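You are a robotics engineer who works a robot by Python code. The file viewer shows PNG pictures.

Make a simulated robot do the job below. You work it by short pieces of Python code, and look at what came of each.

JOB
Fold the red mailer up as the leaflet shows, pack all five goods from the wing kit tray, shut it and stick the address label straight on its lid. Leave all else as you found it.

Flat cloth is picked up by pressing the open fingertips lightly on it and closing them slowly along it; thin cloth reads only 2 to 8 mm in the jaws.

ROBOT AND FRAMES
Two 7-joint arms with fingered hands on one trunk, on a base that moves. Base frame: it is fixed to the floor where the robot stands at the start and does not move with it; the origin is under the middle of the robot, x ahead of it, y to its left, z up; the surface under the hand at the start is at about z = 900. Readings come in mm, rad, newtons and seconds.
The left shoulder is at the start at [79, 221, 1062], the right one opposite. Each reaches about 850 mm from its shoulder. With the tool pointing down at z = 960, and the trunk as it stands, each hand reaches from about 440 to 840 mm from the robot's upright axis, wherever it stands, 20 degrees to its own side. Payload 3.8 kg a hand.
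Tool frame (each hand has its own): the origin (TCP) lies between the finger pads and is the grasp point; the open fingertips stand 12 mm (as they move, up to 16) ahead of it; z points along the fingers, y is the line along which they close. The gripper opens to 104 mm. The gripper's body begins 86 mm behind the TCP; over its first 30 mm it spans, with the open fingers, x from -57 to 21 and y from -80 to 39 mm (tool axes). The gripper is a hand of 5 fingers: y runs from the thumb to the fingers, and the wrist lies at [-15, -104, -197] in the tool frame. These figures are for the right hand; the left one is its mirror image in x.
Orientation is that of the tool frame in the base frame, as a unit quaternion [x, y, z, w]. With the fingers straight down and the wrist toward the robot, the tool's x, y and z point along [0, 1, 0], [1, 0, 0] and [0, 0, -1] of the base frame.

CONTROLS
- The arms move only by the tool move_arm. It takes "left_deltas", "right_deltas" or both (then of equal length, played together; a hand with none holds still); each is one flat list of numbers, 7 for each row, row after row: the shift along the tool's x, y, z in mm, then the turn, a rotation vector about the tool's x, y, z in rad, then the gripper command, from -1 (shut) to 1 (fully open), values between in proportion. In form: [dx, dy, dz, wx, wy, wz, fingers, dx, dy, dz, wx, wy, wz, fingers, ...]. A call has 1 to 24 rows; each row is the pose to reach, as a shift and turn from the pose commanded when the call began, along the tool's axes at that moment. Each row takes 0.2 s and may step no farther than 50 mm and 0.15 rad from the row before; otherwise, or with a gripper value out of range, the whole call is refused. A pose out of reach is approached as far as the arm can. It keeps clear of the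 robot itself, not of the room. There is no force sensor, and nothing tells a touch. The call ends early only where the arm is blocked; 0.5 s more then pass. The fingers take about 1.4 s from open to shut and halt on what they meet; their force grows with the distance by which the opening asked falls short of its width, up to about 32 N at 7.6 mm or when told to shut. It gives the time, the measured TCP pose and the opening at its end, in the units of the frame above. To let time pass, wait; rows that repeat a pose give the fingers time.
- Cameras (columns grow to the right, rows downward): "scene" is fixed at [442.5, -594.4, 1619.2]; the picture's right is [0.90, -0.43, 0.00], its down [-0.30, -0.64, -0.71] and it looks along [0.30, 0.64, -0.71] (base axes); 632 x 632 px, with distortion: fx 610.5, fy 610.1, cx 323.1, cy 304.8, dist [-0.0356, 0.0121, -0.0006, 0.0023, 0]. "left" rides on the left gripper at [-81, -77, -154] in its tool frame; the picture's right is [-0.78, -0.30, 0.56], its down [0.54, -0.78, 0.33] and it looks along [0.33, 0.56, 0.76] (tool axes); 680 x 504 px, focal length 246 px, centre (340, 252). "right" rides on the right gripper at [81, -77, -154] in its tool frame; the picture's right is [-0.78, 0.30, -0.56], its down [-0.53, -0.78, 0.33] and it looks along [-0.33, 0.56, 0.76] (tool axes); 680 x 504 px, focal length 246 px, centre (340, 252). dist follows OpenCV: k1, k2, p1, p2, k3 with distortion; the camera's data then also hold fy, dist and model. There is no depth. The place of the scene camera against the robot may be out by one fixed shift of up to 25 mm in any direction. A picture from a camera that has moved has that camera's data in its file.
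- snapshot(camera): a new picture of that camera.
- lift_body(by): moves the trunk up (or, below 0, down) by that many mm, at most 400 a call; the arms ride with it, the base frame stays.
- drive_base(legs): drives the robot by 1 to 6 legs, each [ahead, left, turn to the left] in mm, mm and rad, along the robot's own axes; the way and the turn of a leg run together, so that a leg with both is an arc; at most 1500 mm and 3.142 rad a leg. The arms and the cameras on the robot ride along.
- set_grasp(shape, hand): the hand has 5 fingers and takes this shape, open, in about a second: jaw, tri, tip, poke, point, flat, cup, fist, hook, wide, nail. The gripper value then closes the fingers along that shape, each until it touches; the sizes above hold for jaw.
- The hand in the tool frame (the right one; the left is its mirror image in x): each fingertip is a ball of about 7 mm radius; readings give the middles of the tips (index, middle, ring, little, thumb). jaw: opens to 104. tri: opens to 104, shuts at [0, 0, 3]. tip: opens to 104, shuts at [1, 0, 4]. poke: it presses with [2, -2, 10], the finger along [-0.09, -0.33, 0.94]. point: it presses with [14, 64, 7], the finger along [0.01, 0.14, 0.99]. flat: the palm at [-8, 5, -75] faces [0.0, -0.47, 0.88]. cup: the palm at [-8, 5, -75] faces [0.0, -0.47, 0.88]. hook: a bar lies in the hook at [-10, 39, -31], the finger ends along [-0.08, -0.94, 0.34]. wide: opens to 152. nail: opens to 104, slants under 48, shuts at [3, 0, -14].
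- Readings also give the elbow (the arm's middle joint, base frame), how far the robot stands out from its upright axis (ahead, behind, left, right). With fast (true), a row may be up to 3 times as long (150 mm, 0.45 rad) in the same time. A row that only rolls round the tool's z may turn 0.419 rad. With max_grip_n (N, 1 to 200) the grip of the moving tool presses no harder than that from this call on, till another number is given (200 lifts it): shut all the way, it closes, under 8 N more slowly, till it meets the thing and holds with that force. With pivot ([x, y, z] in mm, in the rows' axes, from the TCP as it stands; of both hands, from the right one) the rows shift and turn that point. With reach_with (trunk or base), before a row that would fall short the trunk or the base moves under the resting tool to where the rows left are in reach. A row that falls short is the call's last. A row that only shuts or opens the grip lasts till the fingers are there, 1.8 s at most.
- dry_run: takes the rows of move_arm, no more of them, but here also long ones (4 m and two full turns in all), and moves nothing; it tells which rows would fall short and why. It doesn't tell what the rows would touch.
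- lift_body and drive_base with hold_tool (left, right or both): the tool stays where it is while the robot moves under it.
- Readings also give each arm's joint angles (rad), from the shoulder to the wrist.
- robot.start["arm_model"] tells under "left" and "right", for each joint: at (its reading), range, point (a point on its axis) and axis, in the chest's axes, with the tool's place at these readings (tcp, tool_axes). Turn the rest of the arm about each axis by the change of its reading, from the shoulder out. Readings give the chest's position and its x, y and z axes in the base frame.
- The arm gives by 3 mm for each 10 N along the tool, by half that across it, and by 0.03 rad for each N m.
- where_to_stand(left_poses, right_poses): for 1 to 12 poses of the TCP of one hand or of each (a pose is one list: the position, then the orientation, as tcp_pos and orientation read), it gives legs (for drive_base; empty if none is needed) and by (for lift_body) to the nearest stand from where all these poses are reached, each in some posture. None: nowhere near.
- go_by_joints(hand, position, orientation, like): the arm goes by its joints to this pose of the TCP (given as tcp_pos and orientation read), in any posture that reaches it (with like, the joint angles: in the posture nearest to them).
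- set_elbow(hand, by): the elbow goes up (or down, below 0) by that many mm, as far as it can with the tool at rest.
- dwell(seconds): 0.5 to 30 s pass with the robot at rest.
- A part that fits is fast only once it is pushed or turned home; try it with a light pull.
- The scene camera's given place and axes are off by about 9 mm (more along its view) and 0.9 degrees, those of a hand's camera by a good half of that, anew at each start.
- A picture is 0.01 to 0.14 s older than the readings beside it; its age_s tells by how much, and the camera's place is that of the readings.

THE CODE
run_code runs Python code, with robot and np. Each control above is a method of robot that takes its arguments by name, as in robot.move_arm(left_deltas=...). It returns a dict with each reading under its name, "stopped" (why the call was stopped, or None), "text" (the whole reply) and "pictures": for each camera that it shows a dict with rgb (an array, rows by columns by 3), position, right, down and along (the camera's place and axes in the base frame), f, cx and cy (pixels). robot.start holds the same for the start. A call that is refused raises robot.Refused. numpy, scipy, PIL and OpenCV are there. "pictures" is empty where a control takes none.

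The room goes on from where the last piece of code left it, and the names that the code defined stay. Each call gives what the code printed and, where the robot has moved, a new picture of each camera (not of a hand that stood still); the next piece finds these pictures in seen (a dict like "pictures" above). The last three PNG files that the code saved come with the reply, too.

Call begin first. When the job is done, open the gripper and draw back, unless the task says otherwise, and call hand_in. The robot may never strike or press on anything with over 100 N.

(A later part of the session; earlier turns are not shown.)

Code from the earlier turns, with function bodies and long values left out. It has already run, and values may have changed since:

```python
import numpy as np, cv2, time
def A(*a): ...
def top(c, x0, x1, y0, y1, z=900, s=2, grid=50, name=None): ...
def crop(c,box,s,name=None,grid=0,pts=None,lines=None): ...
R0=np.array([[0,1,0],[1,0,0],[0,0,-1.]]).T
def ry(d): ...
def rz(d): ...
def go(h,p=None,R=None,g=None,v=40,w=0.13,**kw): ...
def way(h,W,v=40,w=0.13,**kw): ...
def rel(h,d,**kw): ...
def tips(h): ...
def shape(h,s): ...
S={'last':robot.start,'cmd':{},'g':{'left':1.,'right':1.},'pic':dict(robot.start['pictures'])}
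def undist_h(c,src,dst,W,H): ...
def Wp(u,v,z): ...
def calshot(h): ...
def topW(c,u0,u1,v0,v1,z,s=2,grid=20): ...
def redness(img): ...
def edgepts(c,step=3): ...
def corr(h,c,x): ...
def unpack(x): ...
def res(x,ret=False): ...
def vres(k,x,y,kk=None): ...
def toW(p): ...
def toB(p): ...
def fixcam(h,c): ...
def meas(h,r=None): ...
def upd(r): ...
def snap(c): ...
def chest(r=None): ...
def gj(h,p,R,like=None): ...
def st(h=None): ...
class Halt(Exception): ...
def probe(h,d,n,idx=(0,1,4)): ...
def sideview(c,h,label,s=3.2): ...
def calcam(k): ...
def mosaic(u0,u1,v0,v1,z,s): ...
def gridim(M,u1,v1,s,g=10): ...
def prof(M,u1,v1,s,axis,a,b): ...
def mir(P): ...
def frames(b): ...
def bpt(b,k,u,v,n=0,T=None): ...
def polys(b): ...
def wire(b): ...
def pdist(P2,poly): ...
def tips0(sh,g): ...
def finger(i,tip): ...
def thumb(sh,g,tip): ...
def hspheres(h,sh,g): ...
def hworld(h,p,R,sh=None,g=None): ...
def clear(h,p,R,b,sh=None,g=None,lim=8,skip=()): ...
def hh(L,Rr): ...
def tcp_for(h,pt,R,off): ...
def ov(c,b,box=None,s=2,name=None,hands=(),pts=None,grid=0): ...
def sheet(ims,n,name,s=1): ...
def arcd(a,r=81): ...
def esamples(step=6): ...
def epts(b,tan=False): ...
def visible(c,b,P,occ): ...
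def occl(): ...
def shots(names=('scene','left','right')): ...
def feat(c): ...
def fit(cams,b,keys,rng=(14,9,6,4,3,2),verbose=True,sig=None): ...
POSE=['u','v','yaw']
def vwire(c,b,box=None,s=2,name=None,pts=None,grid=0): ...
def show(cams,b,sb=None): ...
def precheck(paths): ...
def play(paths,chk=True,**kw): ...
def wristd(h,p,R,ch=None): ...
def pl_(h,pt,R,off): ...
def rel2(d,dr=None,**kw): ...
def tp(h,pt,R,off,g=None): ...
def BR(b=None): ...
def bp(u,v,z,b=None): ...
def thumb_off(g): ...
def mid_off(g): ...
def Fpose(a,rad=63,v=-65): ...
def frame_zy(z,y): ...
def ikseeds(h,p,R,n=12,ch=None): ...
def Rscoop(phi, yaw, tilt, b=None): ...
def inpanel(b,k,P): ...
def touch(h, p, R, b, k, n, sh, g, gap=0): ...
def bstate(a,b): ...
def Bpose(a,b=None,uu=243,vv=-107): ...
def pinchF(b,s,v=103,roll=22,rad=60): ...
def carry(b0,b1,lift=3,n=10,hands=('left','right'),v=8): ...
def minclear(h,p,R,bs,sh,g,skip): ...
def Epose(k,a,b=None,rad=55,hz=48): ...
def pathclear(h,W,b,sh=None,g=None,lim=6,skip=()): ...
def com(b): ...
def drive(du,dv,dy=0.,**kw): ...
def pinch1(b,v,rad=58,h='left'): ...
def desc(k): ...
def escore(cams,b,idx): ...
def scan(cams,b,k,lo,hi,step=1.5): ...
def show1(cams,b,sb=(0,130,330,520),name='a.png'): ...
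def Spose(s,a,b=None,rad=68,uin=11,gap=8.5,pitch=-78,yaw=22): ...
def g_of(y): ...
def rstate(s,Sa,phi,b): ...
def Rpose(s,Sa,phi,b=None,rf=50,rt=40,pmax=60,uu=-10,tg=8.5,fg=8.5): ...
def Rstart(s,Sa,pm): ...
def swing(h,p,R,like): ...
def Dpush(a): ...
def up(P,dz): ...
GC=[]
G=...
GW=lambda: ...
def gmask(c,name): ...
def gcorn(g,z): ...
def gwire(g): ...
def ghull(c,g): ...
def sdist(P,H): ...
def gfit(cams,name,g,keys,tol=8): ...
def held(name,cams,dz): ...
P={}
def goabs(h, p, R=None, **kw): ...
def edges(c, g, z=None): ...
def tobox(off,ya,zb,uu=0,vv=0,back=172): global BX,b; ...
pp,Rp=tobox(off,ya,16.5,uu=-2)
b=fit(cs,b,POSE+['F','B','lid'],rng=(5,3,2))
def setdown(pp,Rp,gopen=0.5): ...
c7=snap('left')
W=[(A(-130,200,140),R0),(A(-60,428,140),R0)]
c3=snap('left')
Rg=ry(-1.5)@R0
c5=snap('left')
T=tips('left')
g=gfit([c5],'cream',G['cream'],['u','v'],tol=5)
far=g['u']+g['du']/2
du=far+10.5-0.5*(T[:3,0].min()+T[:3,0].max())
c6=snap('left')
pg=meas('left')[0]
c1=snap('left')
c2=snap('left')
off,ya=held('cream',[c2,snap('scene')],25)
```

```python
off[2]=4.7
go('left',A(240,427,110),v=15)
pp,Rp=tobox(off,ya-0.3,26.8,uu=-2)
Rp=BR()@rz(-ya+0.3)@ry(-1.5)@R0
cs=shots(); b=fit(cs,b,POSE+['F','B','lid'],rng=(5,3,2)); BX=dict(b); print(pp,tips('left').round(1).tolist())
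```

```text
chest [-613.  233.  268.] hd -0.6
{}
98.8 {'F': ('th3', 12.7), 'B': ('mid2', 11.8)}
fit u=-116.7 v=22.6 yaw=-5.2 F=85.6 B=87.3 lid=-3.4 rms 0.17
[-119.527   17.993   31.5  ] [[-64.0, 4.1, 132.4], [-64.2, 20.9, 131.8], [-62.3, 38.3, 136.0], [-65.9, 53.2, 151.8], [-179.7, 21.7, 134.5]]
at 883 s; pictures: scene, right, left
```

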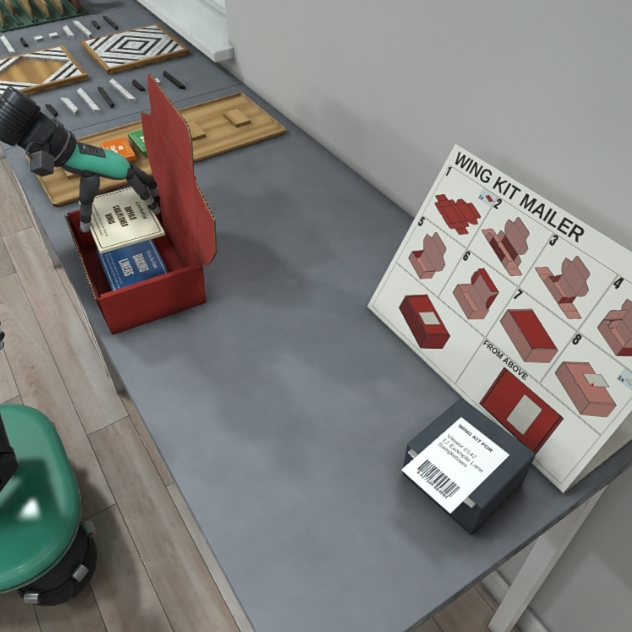

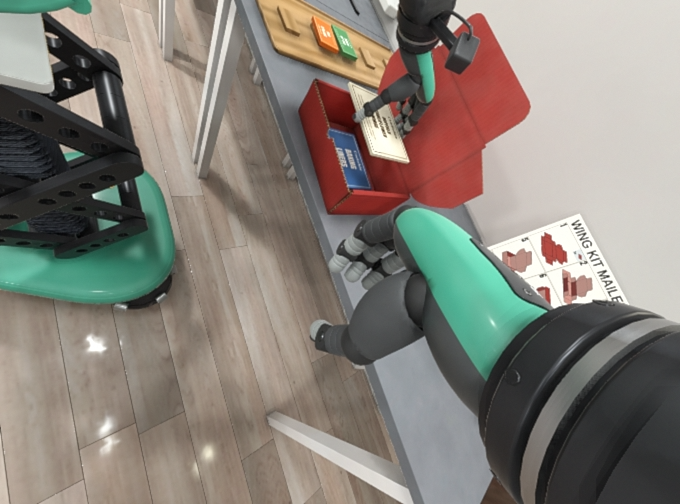

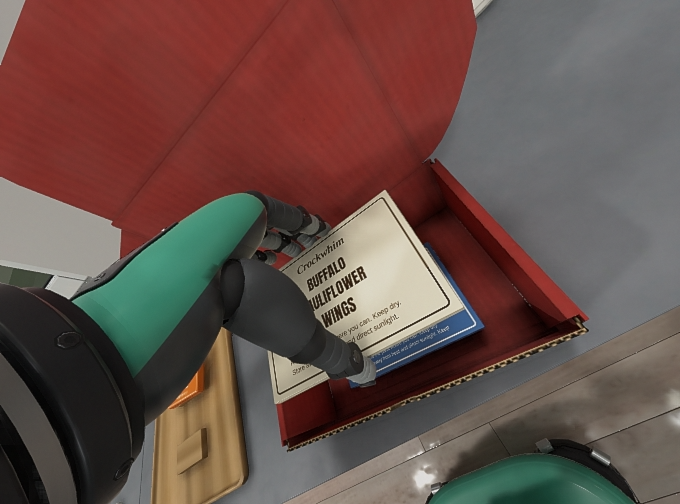

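```python
setdown(pp+A(0.5,-1,0),Rp,0.53)
c7=snap('left'); crop(c7,(230,130,620,460),2.5,'b.png')
P['cream']=gfit([c7,snap('scene')],'cream',dict(G['cream'],u=b['u']-2,v=b['v'],a=b['yaw'],z0=26.5,z1=31.5),['u','v','a'],tol=8)
way('left',[(A(-130,200,140),R0),(A(-130,400,140),rz(-40)@R0)]); shape('left','wide'); drive(90,0)
def hover(name):
    g=G[name]; Rg=rz(g['a']-90)@R0; p=A(g['u'],g['v'],70)-Rg@A(3,0,0)
    print(wristd('left',p,Rg)); go('left',p+A(0,0,30),Rg,0.7); go('left',p,g=0.45); upd(robot.dwell(seconds=0.5)); c=snap('left'); st('left'); print(S['last']['left_fingertips'])
    G[name]=gfit([c,GC[0],GC[1]],name,g,['u','v','a','du','dv','z1'],tol=6); return c
c3=hover('orange'); crop(c3,(230,120,560,420),3,'a.png',lines=gwire(G['orange']))
```

```text
left wide p [-117.3   16.4   33.7] err [ 1.8 -0.6  1.7] [0.  0.2 0.1] w 99.3 q [ 1.65 -0.19 -1.62  1.24  0.88 -1.38  1.42] elb [-295.  363.  248.]
[[-5.9, 64.0, 0.5], [11.2, 65.8, -0.6], [27.3, 64.4, -3.0], [42.5, 62.3, -22.7], [-0.5, -65.6, -1.9]]
cream {'u': -118.1, 'v': 13.1, 'a': -6.3, 'du': 105, 'dv': 148, 'z1': 31.5, 'z0': 26.5} views 1 med 0.62
chest [-523.  231.  262.] hd -0.6
497
left wide p [-17.3 421.9  68.8] err [-1.4 -0.9 -1.2] [ 0.2 -0.1  0.1] w 113.5 q [ 1.53  0.93 -1.3   1.49  2.04 -1.41 -1.14] elb [-285.  668.  231.]
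[[-5.7, 61.2, 1.5], [11.0, 61.0, 2.0], [26.6, 62.7, -1.5], [43.1, 60.2, -22.3], [0.1, -62.4, -0.5]]
orange {'u': -12.7, 'v': 422.7, 'a': -6.1, 'du': 55.2, 'dv': 89.9, 'z1': 27.1, 'z0': 15.3} views 3 med 0.55
at 898 s; pictures: scene, right, left, b.png, a.png
```

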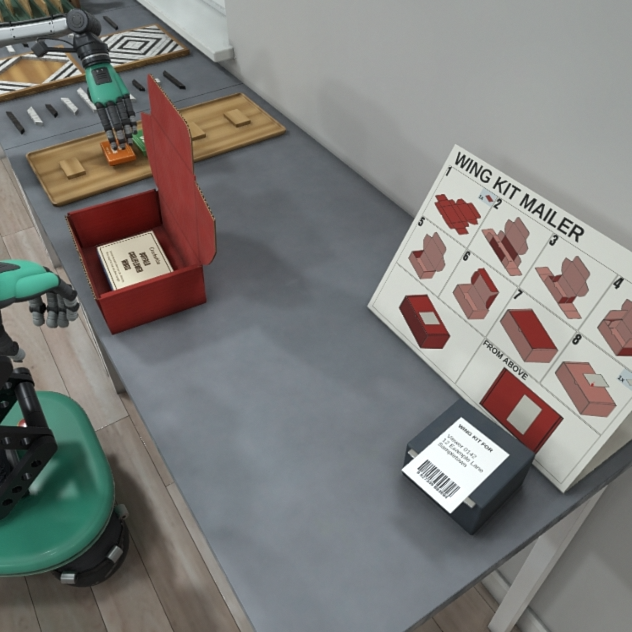

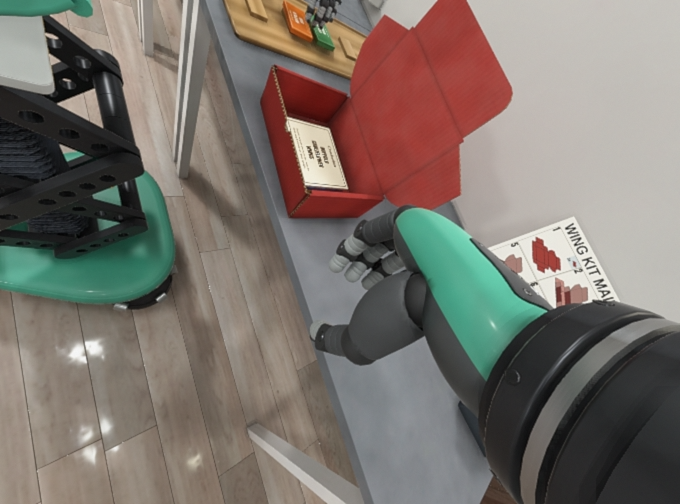

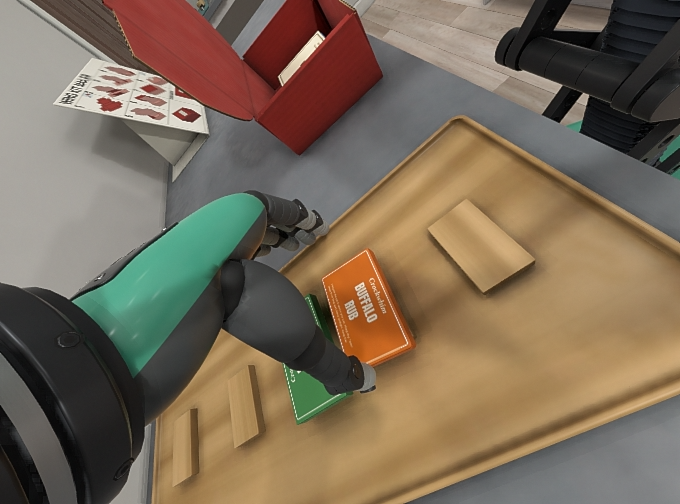

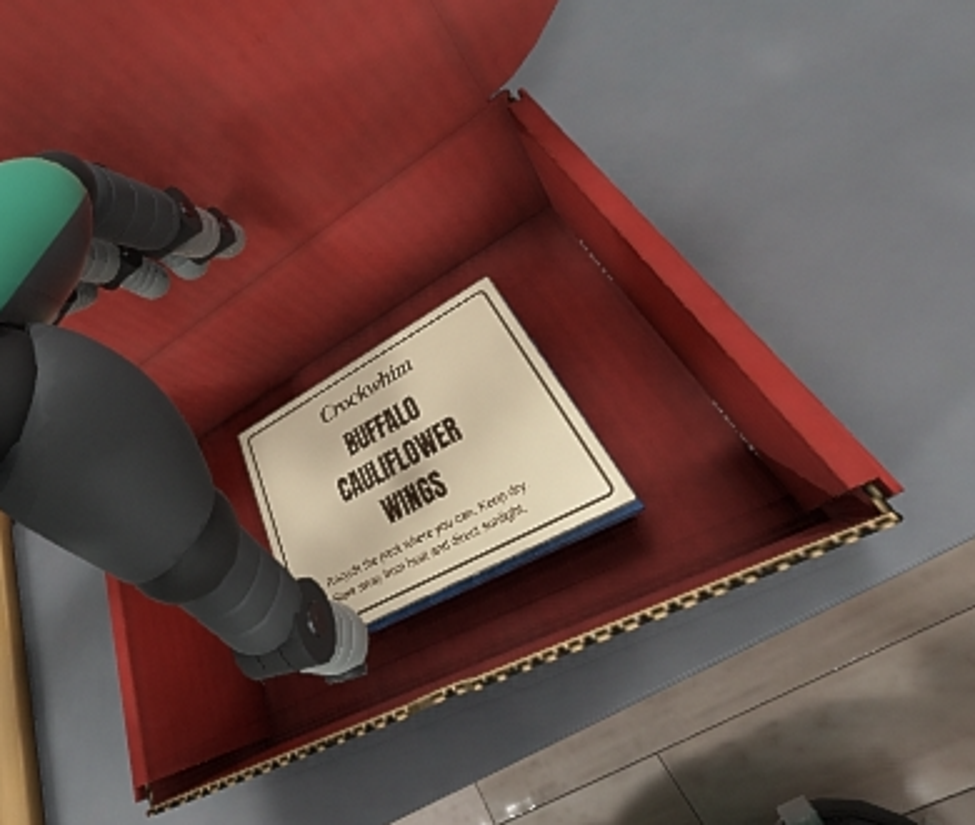

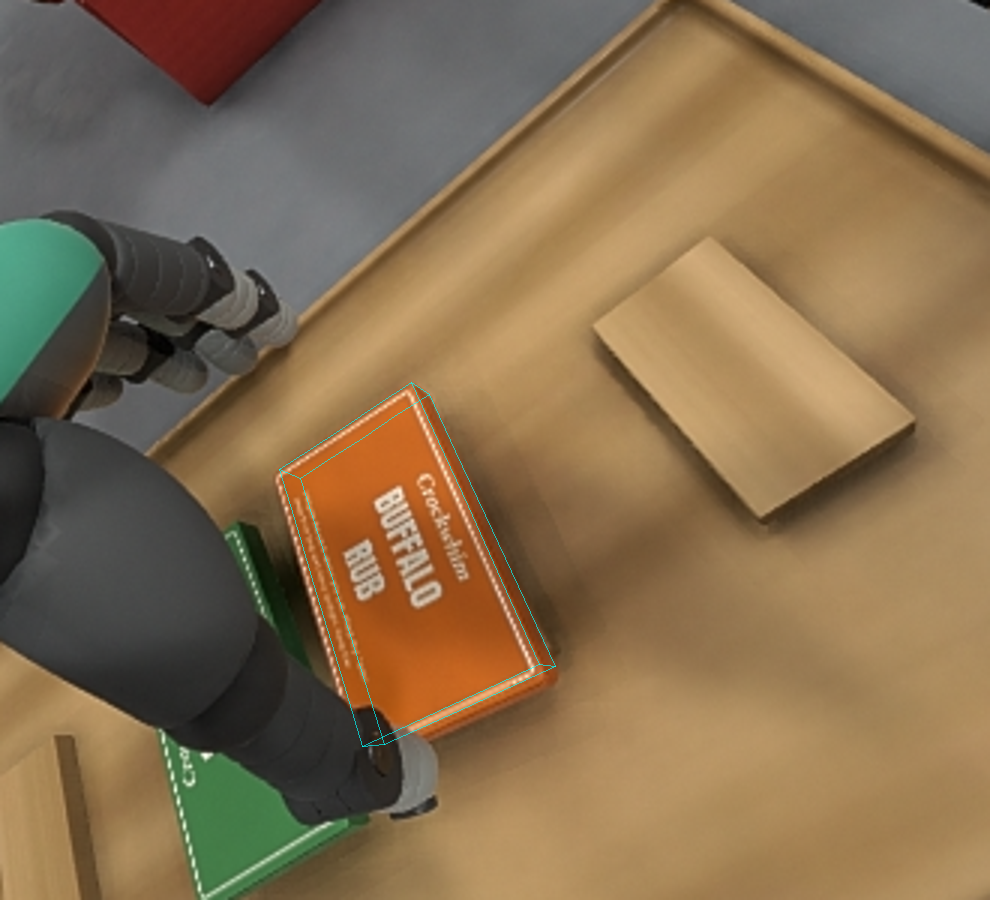

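```python
G['orange'].update(v=424.3,du=58,dv=95,z1=27.5)
def picksmall(name):
    global pg
    g=G[name]; Rg=rz(g['a']-90)@R0; p=A(g['u'],g['v'],26.5)-Rg@A(5,0,0)
    go('left',p+A(0,0,18),Rg,v=12); go('left',p,v=5); st('left'); c1=snap('left'); pg=meas('left')[0]
    go('left',g=-1,max_grip_n=11); upd(robot.dwell(seconds=1.5)); print(S['last']['left_width'],tips('left').round(1).tolist())
    rel('left',(0,0,10),v=4); rel('left',(0,0,25),v=10); st('left')
    c2=snap('left'); off,ya=held(name,[c2,snap('scene')],35); off[2]=26.5-15.3
    sheet([crop(c1,(230,150,500,420),3.3),crop(c2,(230,150,500,420),3.3)],2,'b.png'); return off,ya
off,ya=picksmall('orange')
```

```text
left wide p [-19.4 424.7  26.8] err [-1.7 -0.2  0.3] [ 0.2 -0.1  0.2] w 110.7 q [ 1.46  0.94 -1.33  1.49  2.02 -1.34 -1.2 ] elb [-292.  666.  218.]
90.9 [[-29.9, 374.2, 22.4], [-14.2, 372.5, 23.3], [3.4, 372.0, 27.1], [17.3, 373.5, 40.6], [-14.7, 480.0, 24.9]]
left wide p [-19.  424.   62.1] err [-1.3 -0.8  0.6] [ 0.2 -0.1  0.3] w 91.1 q [ 1.5   0.94 -1.3   1.49  2.03 -1.4  -1.15] elb [-290.  671.  228.]
orange {'u': -9.1, 'v': 424.4, 'a': -4.5, 'du': 58, 'dv': 95, 'z1': 62.5, 'z0': 50.3} views 1 med 0.42
in hand [ 9.8 -1.3 11.8] yaw 91.4
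at 905 s; pictures: scene, left, b.png
```

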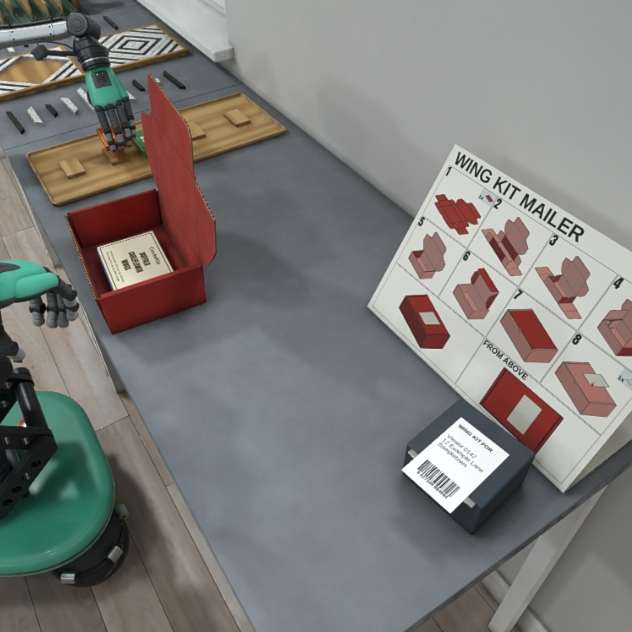

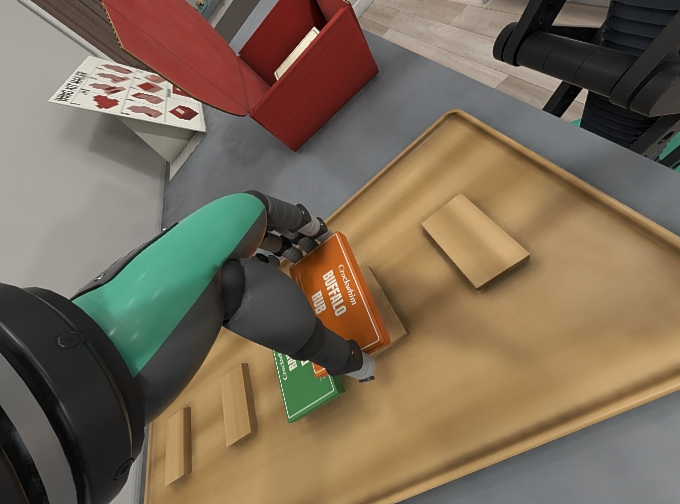

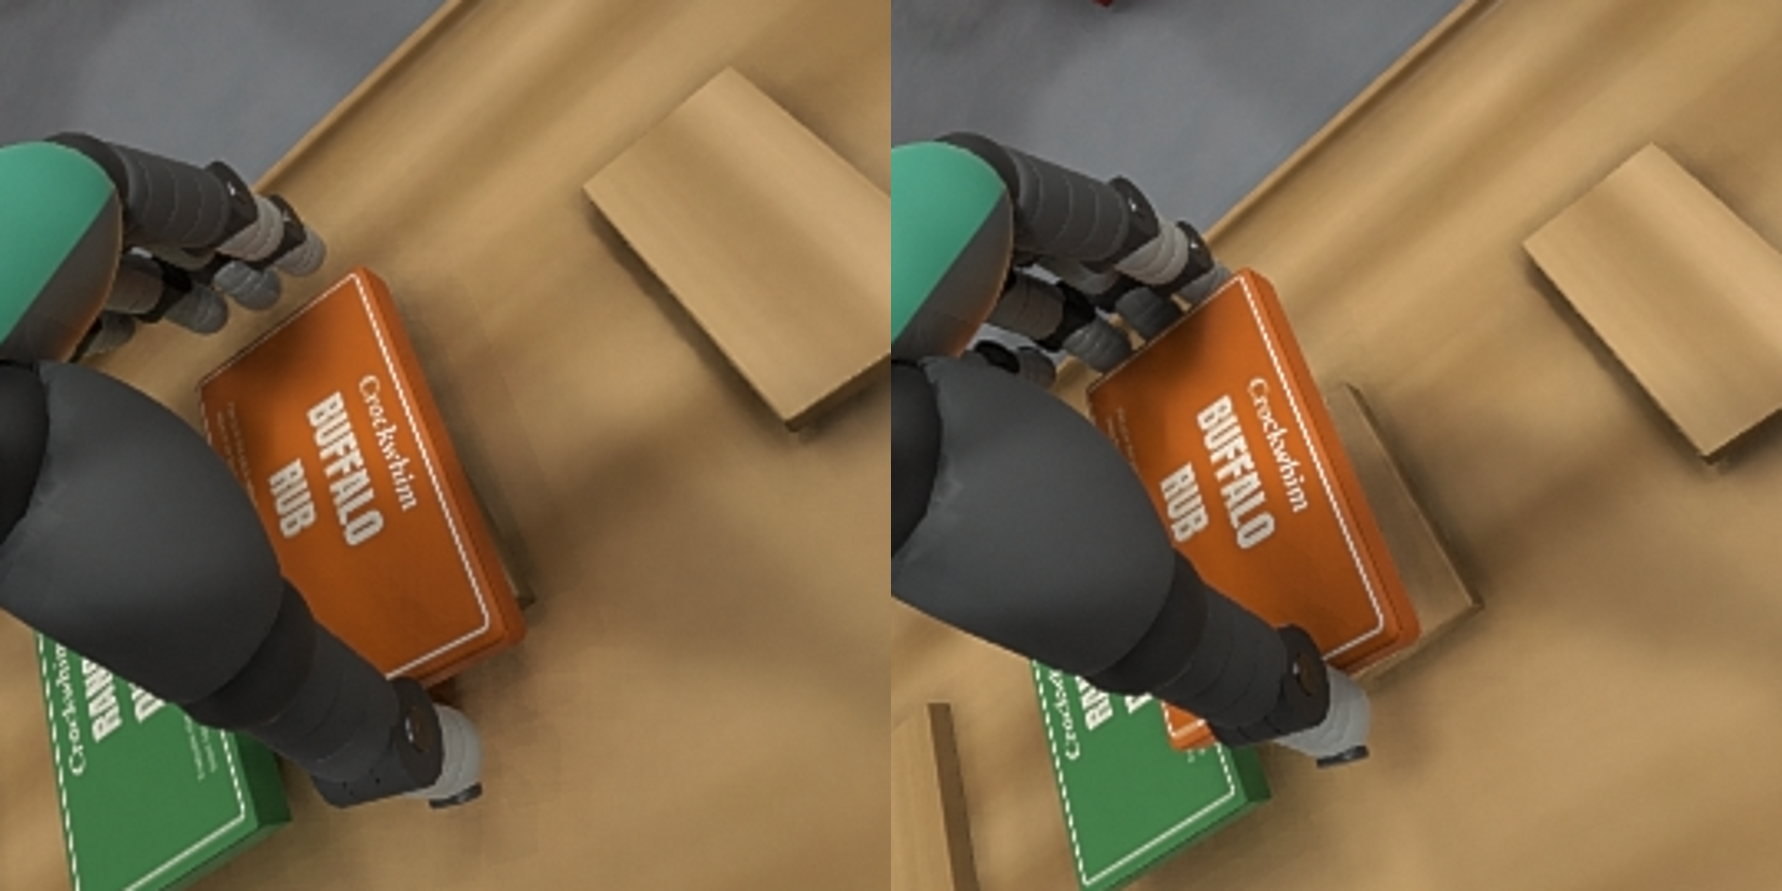

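```python
import inspect, glob
print(off,ya,b)
pp,Rp=tobox(off,ya-90,32,uu=-2,vv=-33,back=90)
print(pp, np.degrees(np.arctan2(-Rp[0,0],Rp[1,0])))
st('left')
```

```text
[ 9.758 -1.32  11.2  ] 91.38961549193593 {'u': -116.72480296330968, 'v': 22.55331097987703, 'yaw': -5.202783925595463, 'F': 85.56510060267703, 'B': 87.2741198129761, 'lid': -3.3961416190718947, 'DR': -3.0126570495230887, 'DL': 0, 'T': 1.3045390885519168, 'eBR': 89.5, 'eBL': 89.18693418255081, 'eFR': 89, 'eFL': 88.8986810064664, 'SL': 89.029040897217, 'PL': 90.0, 'IL': 89.9890941130171, 'SR': 89.08379275271126, 'PR': 90.0, 'IR': 90.0}
chest [-612.  233.  264.] hd -0.4
{}
91.8 {'B': ('mid2', 10.8), 'lid': ('mid1', 12.8)}
[-121.518  -19.975   43.2  ] -6.5923994175313885
left wide p [-127.3  -18.7  135.4] err [-1.8  1.3  0.4] [-0.  -0.2 -0.1] w 91.8 q [ 1.87 -0.34 -1.52  1.05  1.09 -1.46  1.3 ] elb [-312.  324.  304.]
at 916 s; pictures: scene, right, left
```

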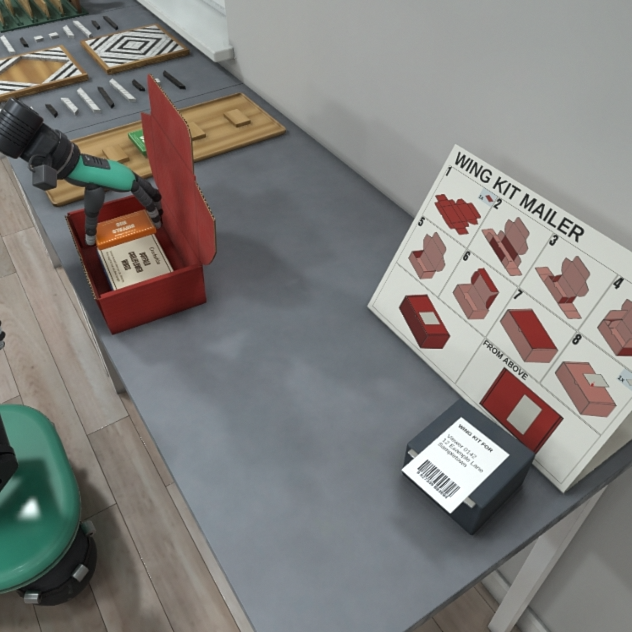

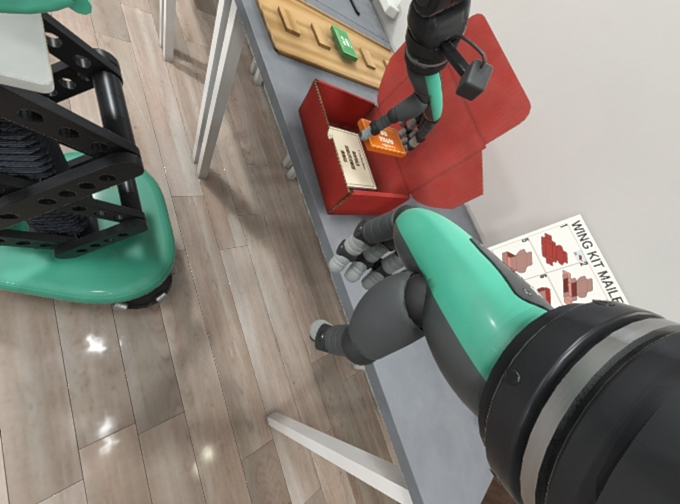

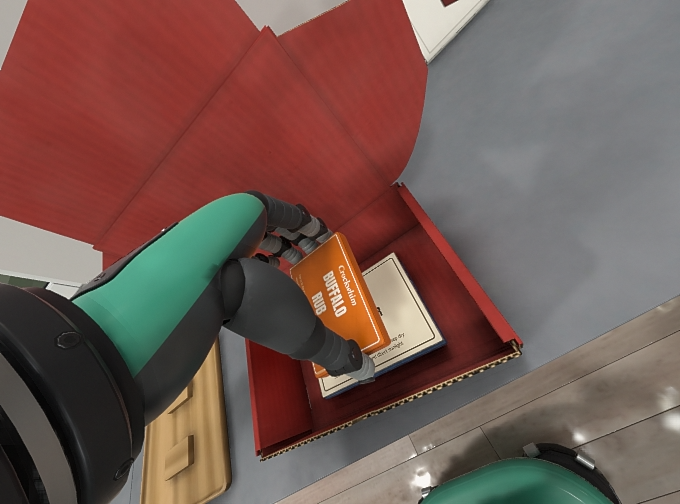

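```python
setdown(pp,Rp,0.45); st('left')
c=snap('left'); cs=snap('scene')
sheet([crop(c,(230,150,560,480),2.5),crop(cs,(40,130,250,340),3.9)],2,'a.png')
```

```text
left wide p [-122.2  -19.2   45.9] err [-0.7  0.8  2.2] [-0.  -0.2 -0.1] w 92.5 q [ 1.69 -0.34 -1.62  1.06  0.95 -1.36  1.37] elb [-308.  326.  256.]
[[-6.4, 57.3, 3.4], [11.0, 61.0, 2.9], [28.3, 62.8, -1.8], [42.1, 56.8, -20.1], [0.4, -63.7, -0.9]]
left wide p [-126.2  -18.4  142.1] err [0.4 1.5 2.1] [ 0.1 -0.3 -0.1] w 107.5 q [ 1.87 -0.34 -1.5   1.05  1.08 -1.48  1.29] elb [-313.  326.  306.]
at 923 s; pictures: scene, left, a.png
```

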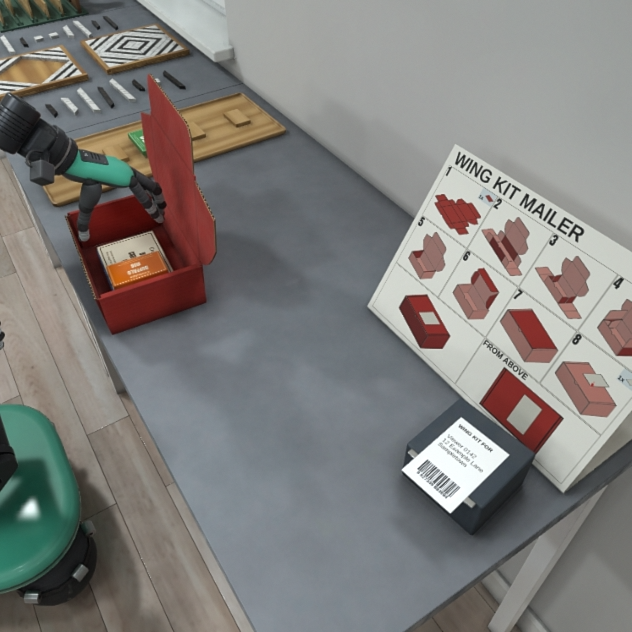

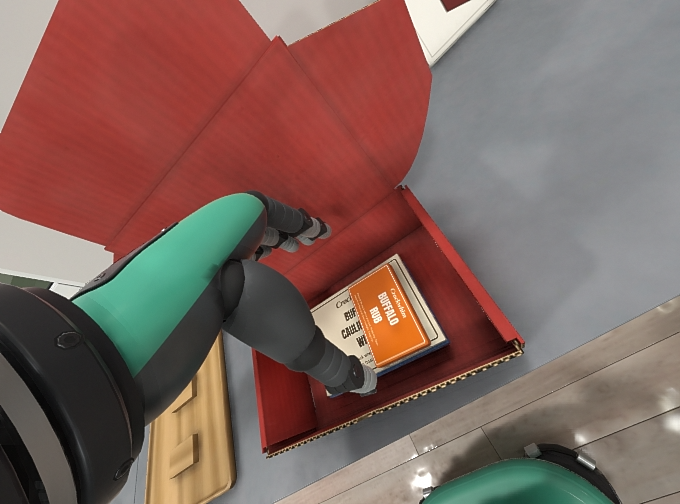

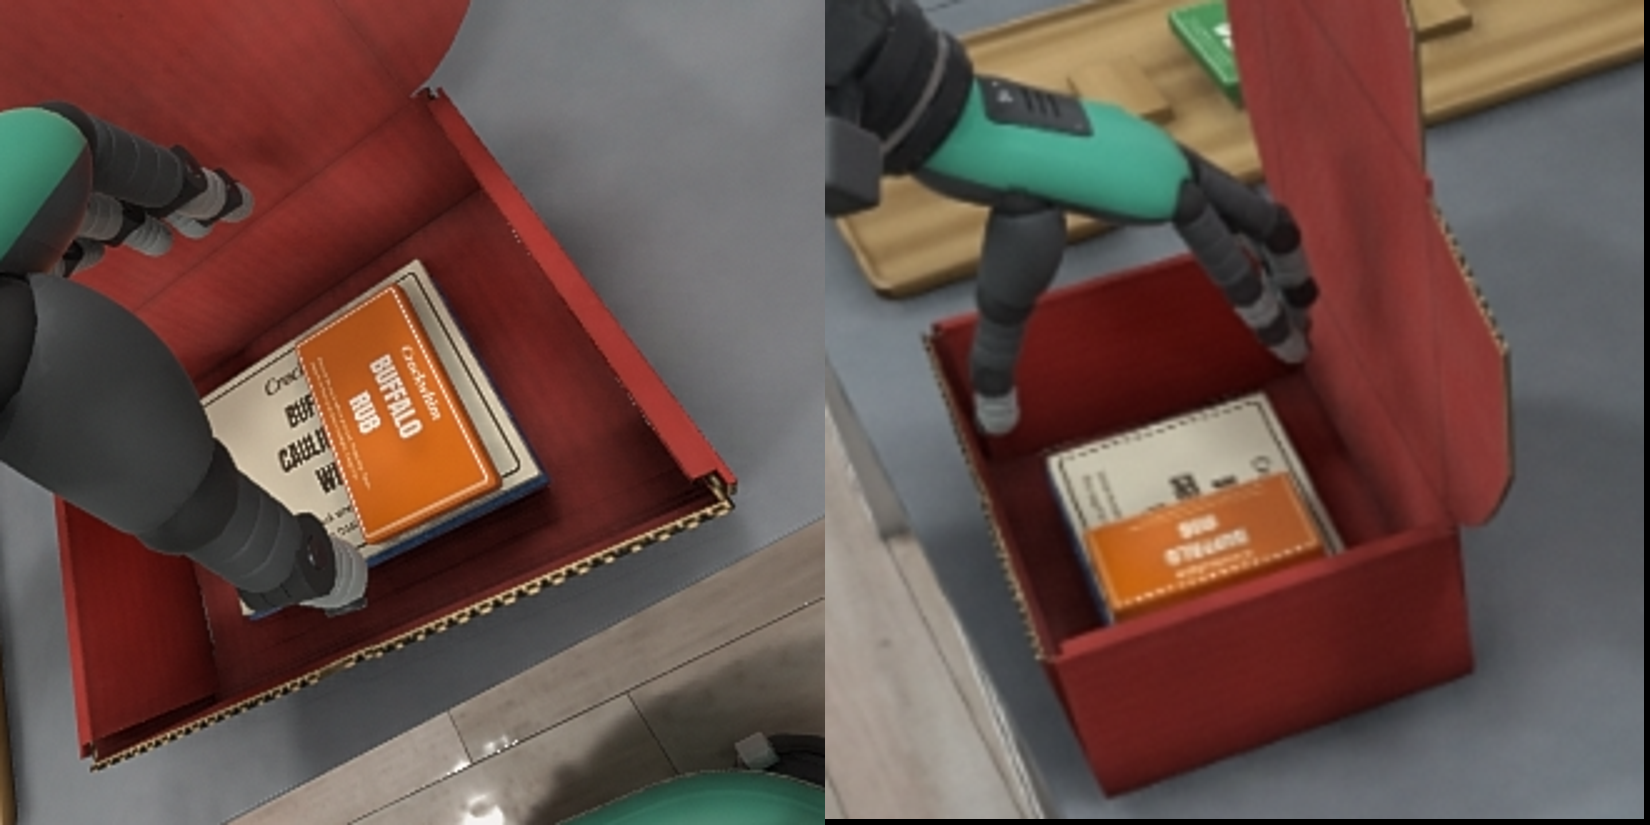

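```python
W_=[(A(-130,200,140),R0),(A(-130,400,140),rz(-40)@R0)]
print(pathclear('left',W_,b,'jaw',1,lim=20)); way('left',W_,v=25); shape('left','wide'); drive(90,0)
st('left'); print(G['green'])
c=hover('green')
crop(c,(200,120,560,480),3,'a.png',lines=gwire(dict(G['green'],du=58,dv=99)))
```

```text
{}
chest [-526.  231.  266.] hd -0.4
left wide p [-42.9 398.9 138.9] err [0. 0. 0.] [0. 0. 0.] w 151.1 q [ 1.68  1.16 -1.32  2.02  1.54 -1.14  0.2 ] elb [-338.  708.  265.]
{'u': 61.547836037365386, 'v': 429.72198425812593, 'a': -0.039673786922158755, 'du': 58, 'dv': 99, 'z1': 27.5, 'z0': 15.3}
565
left wide p [ 60.1 429.7  69. ] err [ 1.6 -0.1 -1. ] [ 0.1 -0.  -0.1] w 113.7 q [ 1.55  0.7  -1.27  1.06  1.98 -1.47 -1.23] elb [-241.  613.  236.]
[[-6.5, 59.1, 1.8], [10.1, 61.6, 1.7], [26.9, 63.2, -1.4], [42.3, 57.1, -19.1], [0.3, -57.1, 0.7]]
green {'u': 62.7, 'v': 429.4, 'a': 0.4, 'du': 54.8, 'dv': 98.4, 'z1': 26.3, 'z0': 15.3} views 3 med 0.51
at 933 s; pictures: scene, right, left, a.png
```

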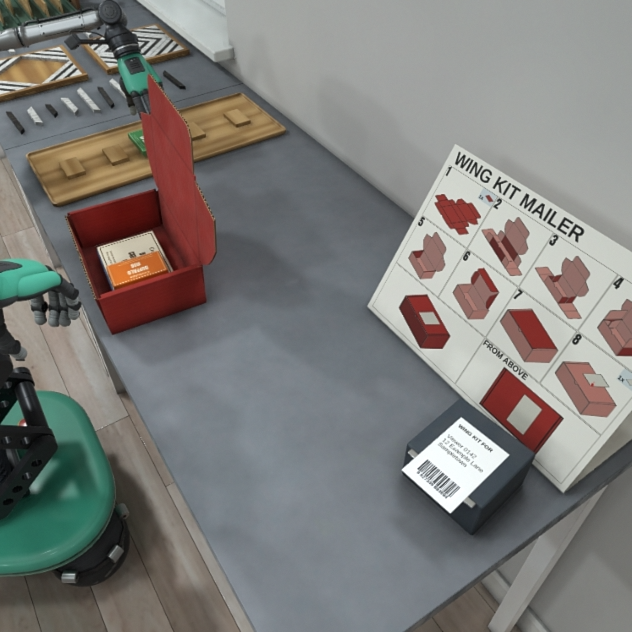

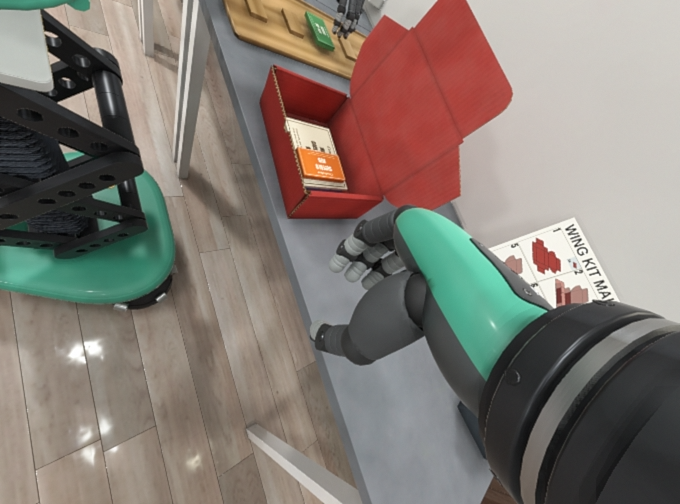

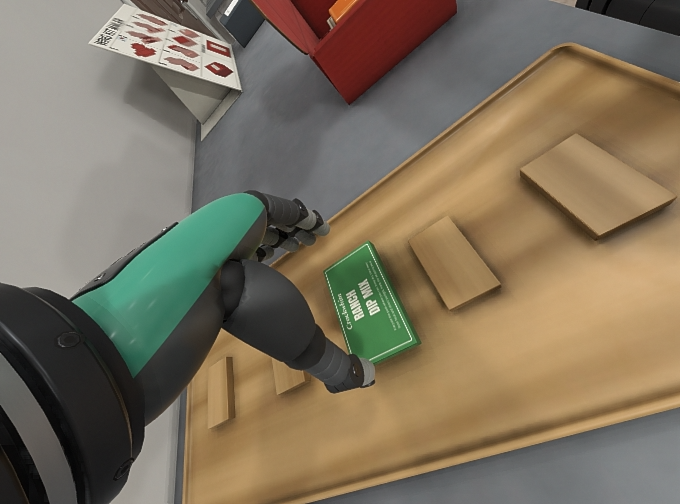

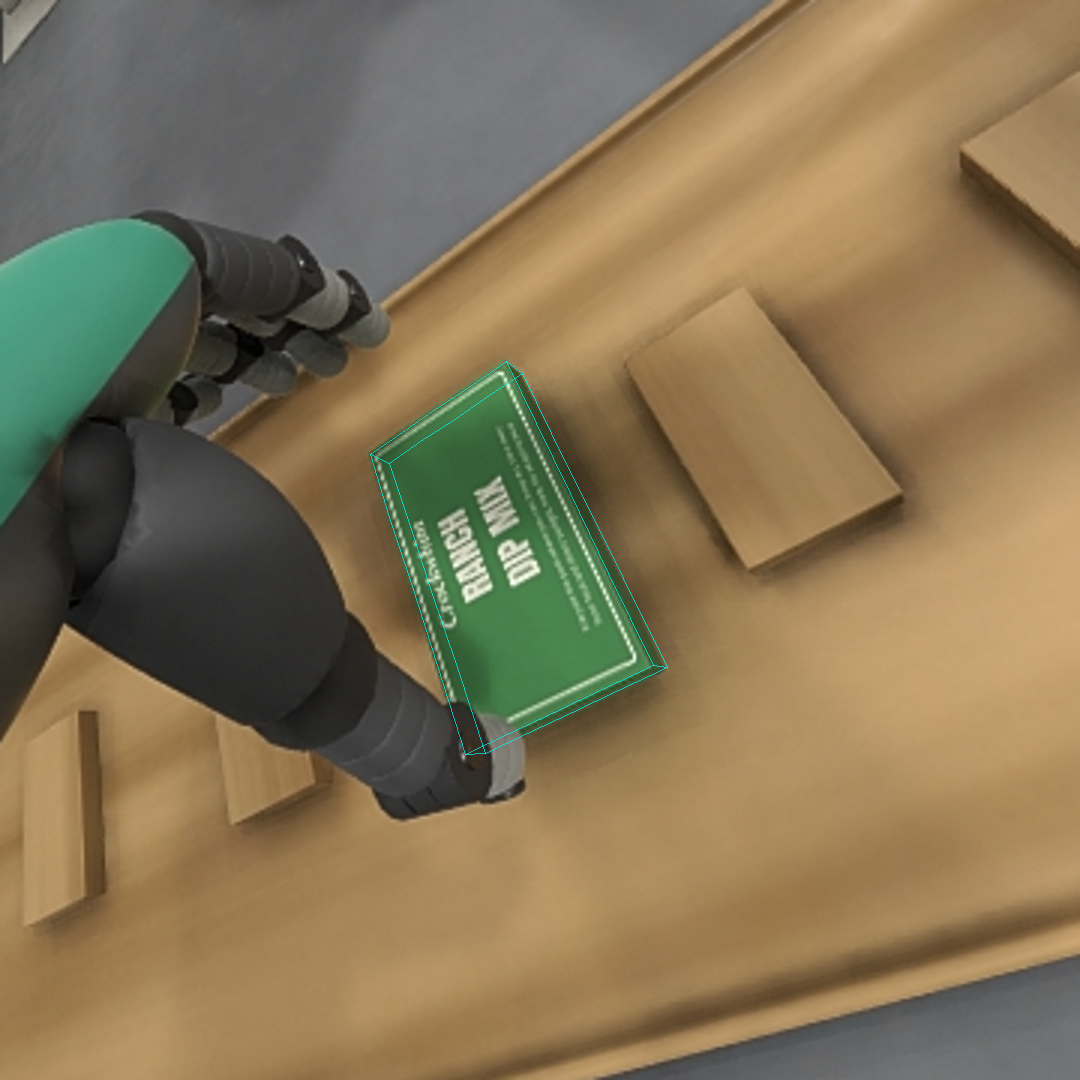

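```python
G['green'].update(du=58,dv=97,z1=27.5)
go('left',g=0.65); upd(robot.dwell(seconds=0.6)); print(S['last']['left_fingertips'])
off,ya=picksmall('green')
```

```text
[[-5.7, 69.2, -4.8], [10.8, 70.3, -1.8], [27.3, 70.9, -5.6], [42.9, 66.8, -26.0], [-0.2, -70.9, -3.6]]
left wide p [ 59.3 429.8  25.6] err [ 1.7  0.4 -0.9] [ 0.1 -0.   0.1] w 124.9 q [ 1.47  0.7  -1.27  1.06  1.95 -1.4  -1.26] elb [-243.  614.  214.]
93.1 [[53.6, 376.3, 22.1], [70.9, 376.7, 23.1], [86.6, 377.5, 26.6], [101.8, 381.4, 40.9], [59.1, 487.7, 25.2]]
left wide p [ 56.8 429.1  59.7] err [-0.8 -0.3 -1.8] [ 0.1 -0.1 -0. ] w 93.9 q [ 1.54  0.71 -1.28  1.09  1.98 -1.44 -1.22] elb [-245.  619.  232.]
green {'u': 60.4, 'v': 432.4, 'a': 1.4, 'du': 58, 'dv': 97, 'z1': 62.5, 'z0': 50.3} views 2 med 0.51
in hand [ 3.5 -3.3  9.4] yaw 91.1
at 941 s; pictures: scene, left, b.png
```

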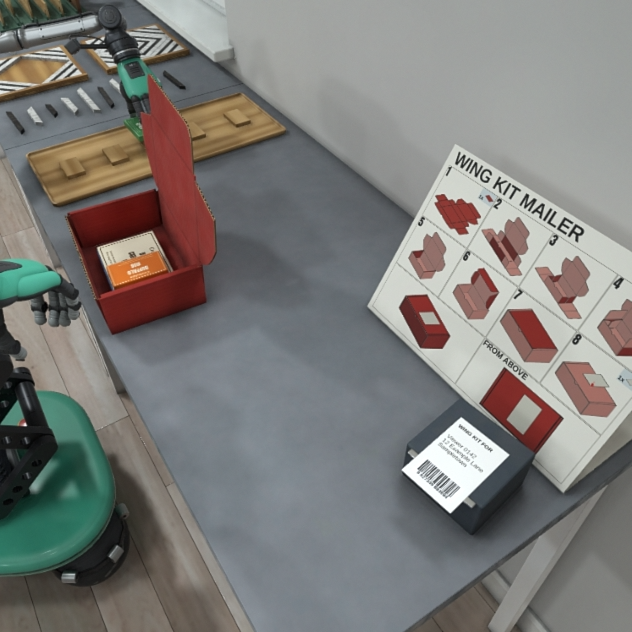

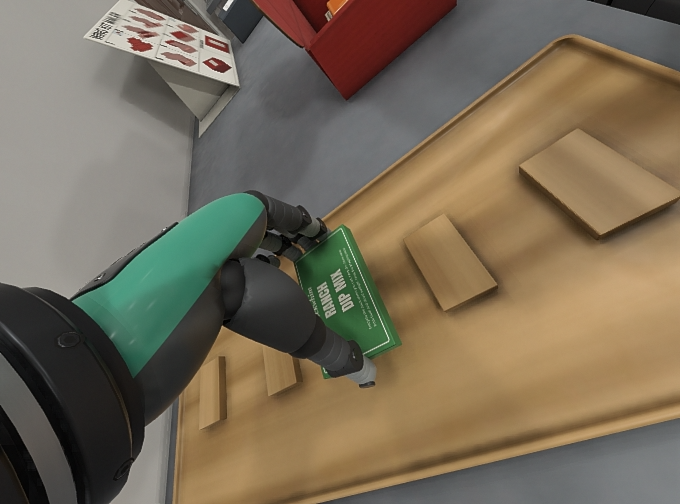

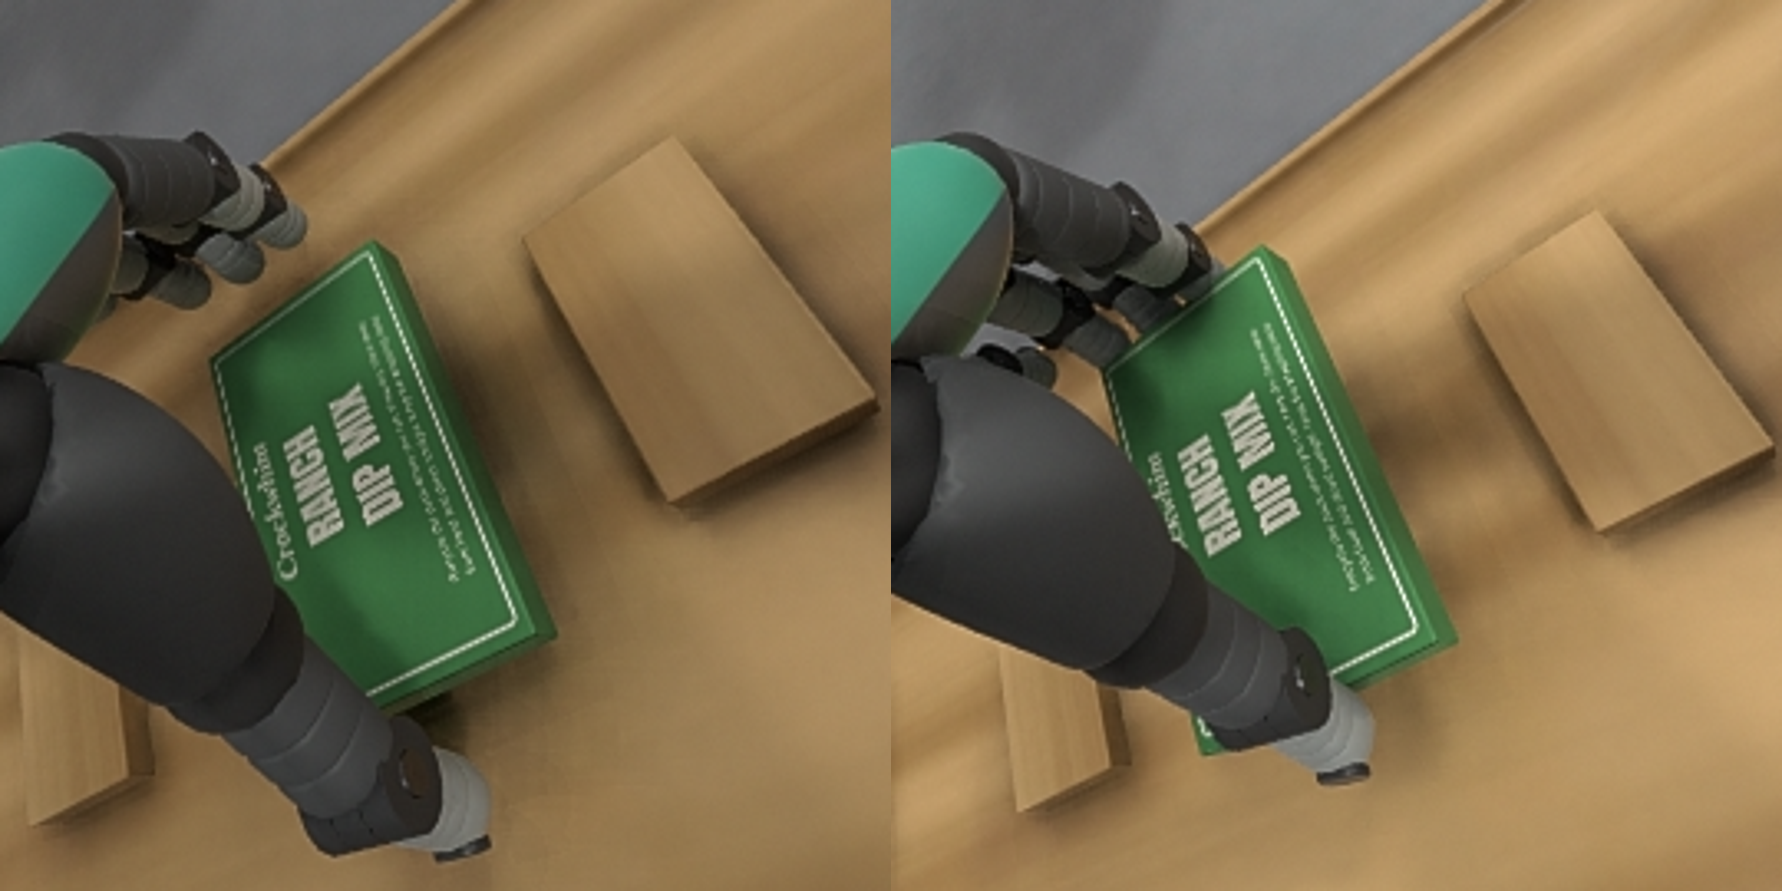

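```python
pp,Rp=tobox(off,ya-90,32,uu=-2,vv=34,back=90)
c=snap('left'); cs=snap('scene')
go_=dict(G['orange'],u=bp(-2,-33,0)[0],v=bp(-2,-33,0)[1],a=b['yaw']+90,z0=31.5,z1=43.5,du=58,dv=96)
go_=gfit([c,cs],'orange',go_,['u','v','a'],tol=8)
print(BR().T@(A(go_['u'],go_['v'],0)-bp(0,0,0)))
crop(c,(230,150,560,480),3,'a.png',lines=gwire(go_))
```

```text
chest [-613.  232.  265.] hd -0.3
{}
94.5 {'B': ('mid2', 8.7), 'lid': ('mid1', 10.7)}
orange {'u': -124.8, 'v': -11.8, 'a': 83.6, 'du': 58, 'dv': 96, 'z1': 43.5, 'z0': 31.5} views 2 med 2.16
[ -4.974 -34.929   0.   ]
at 951 s; pictures: scene, right, left, a.png
```

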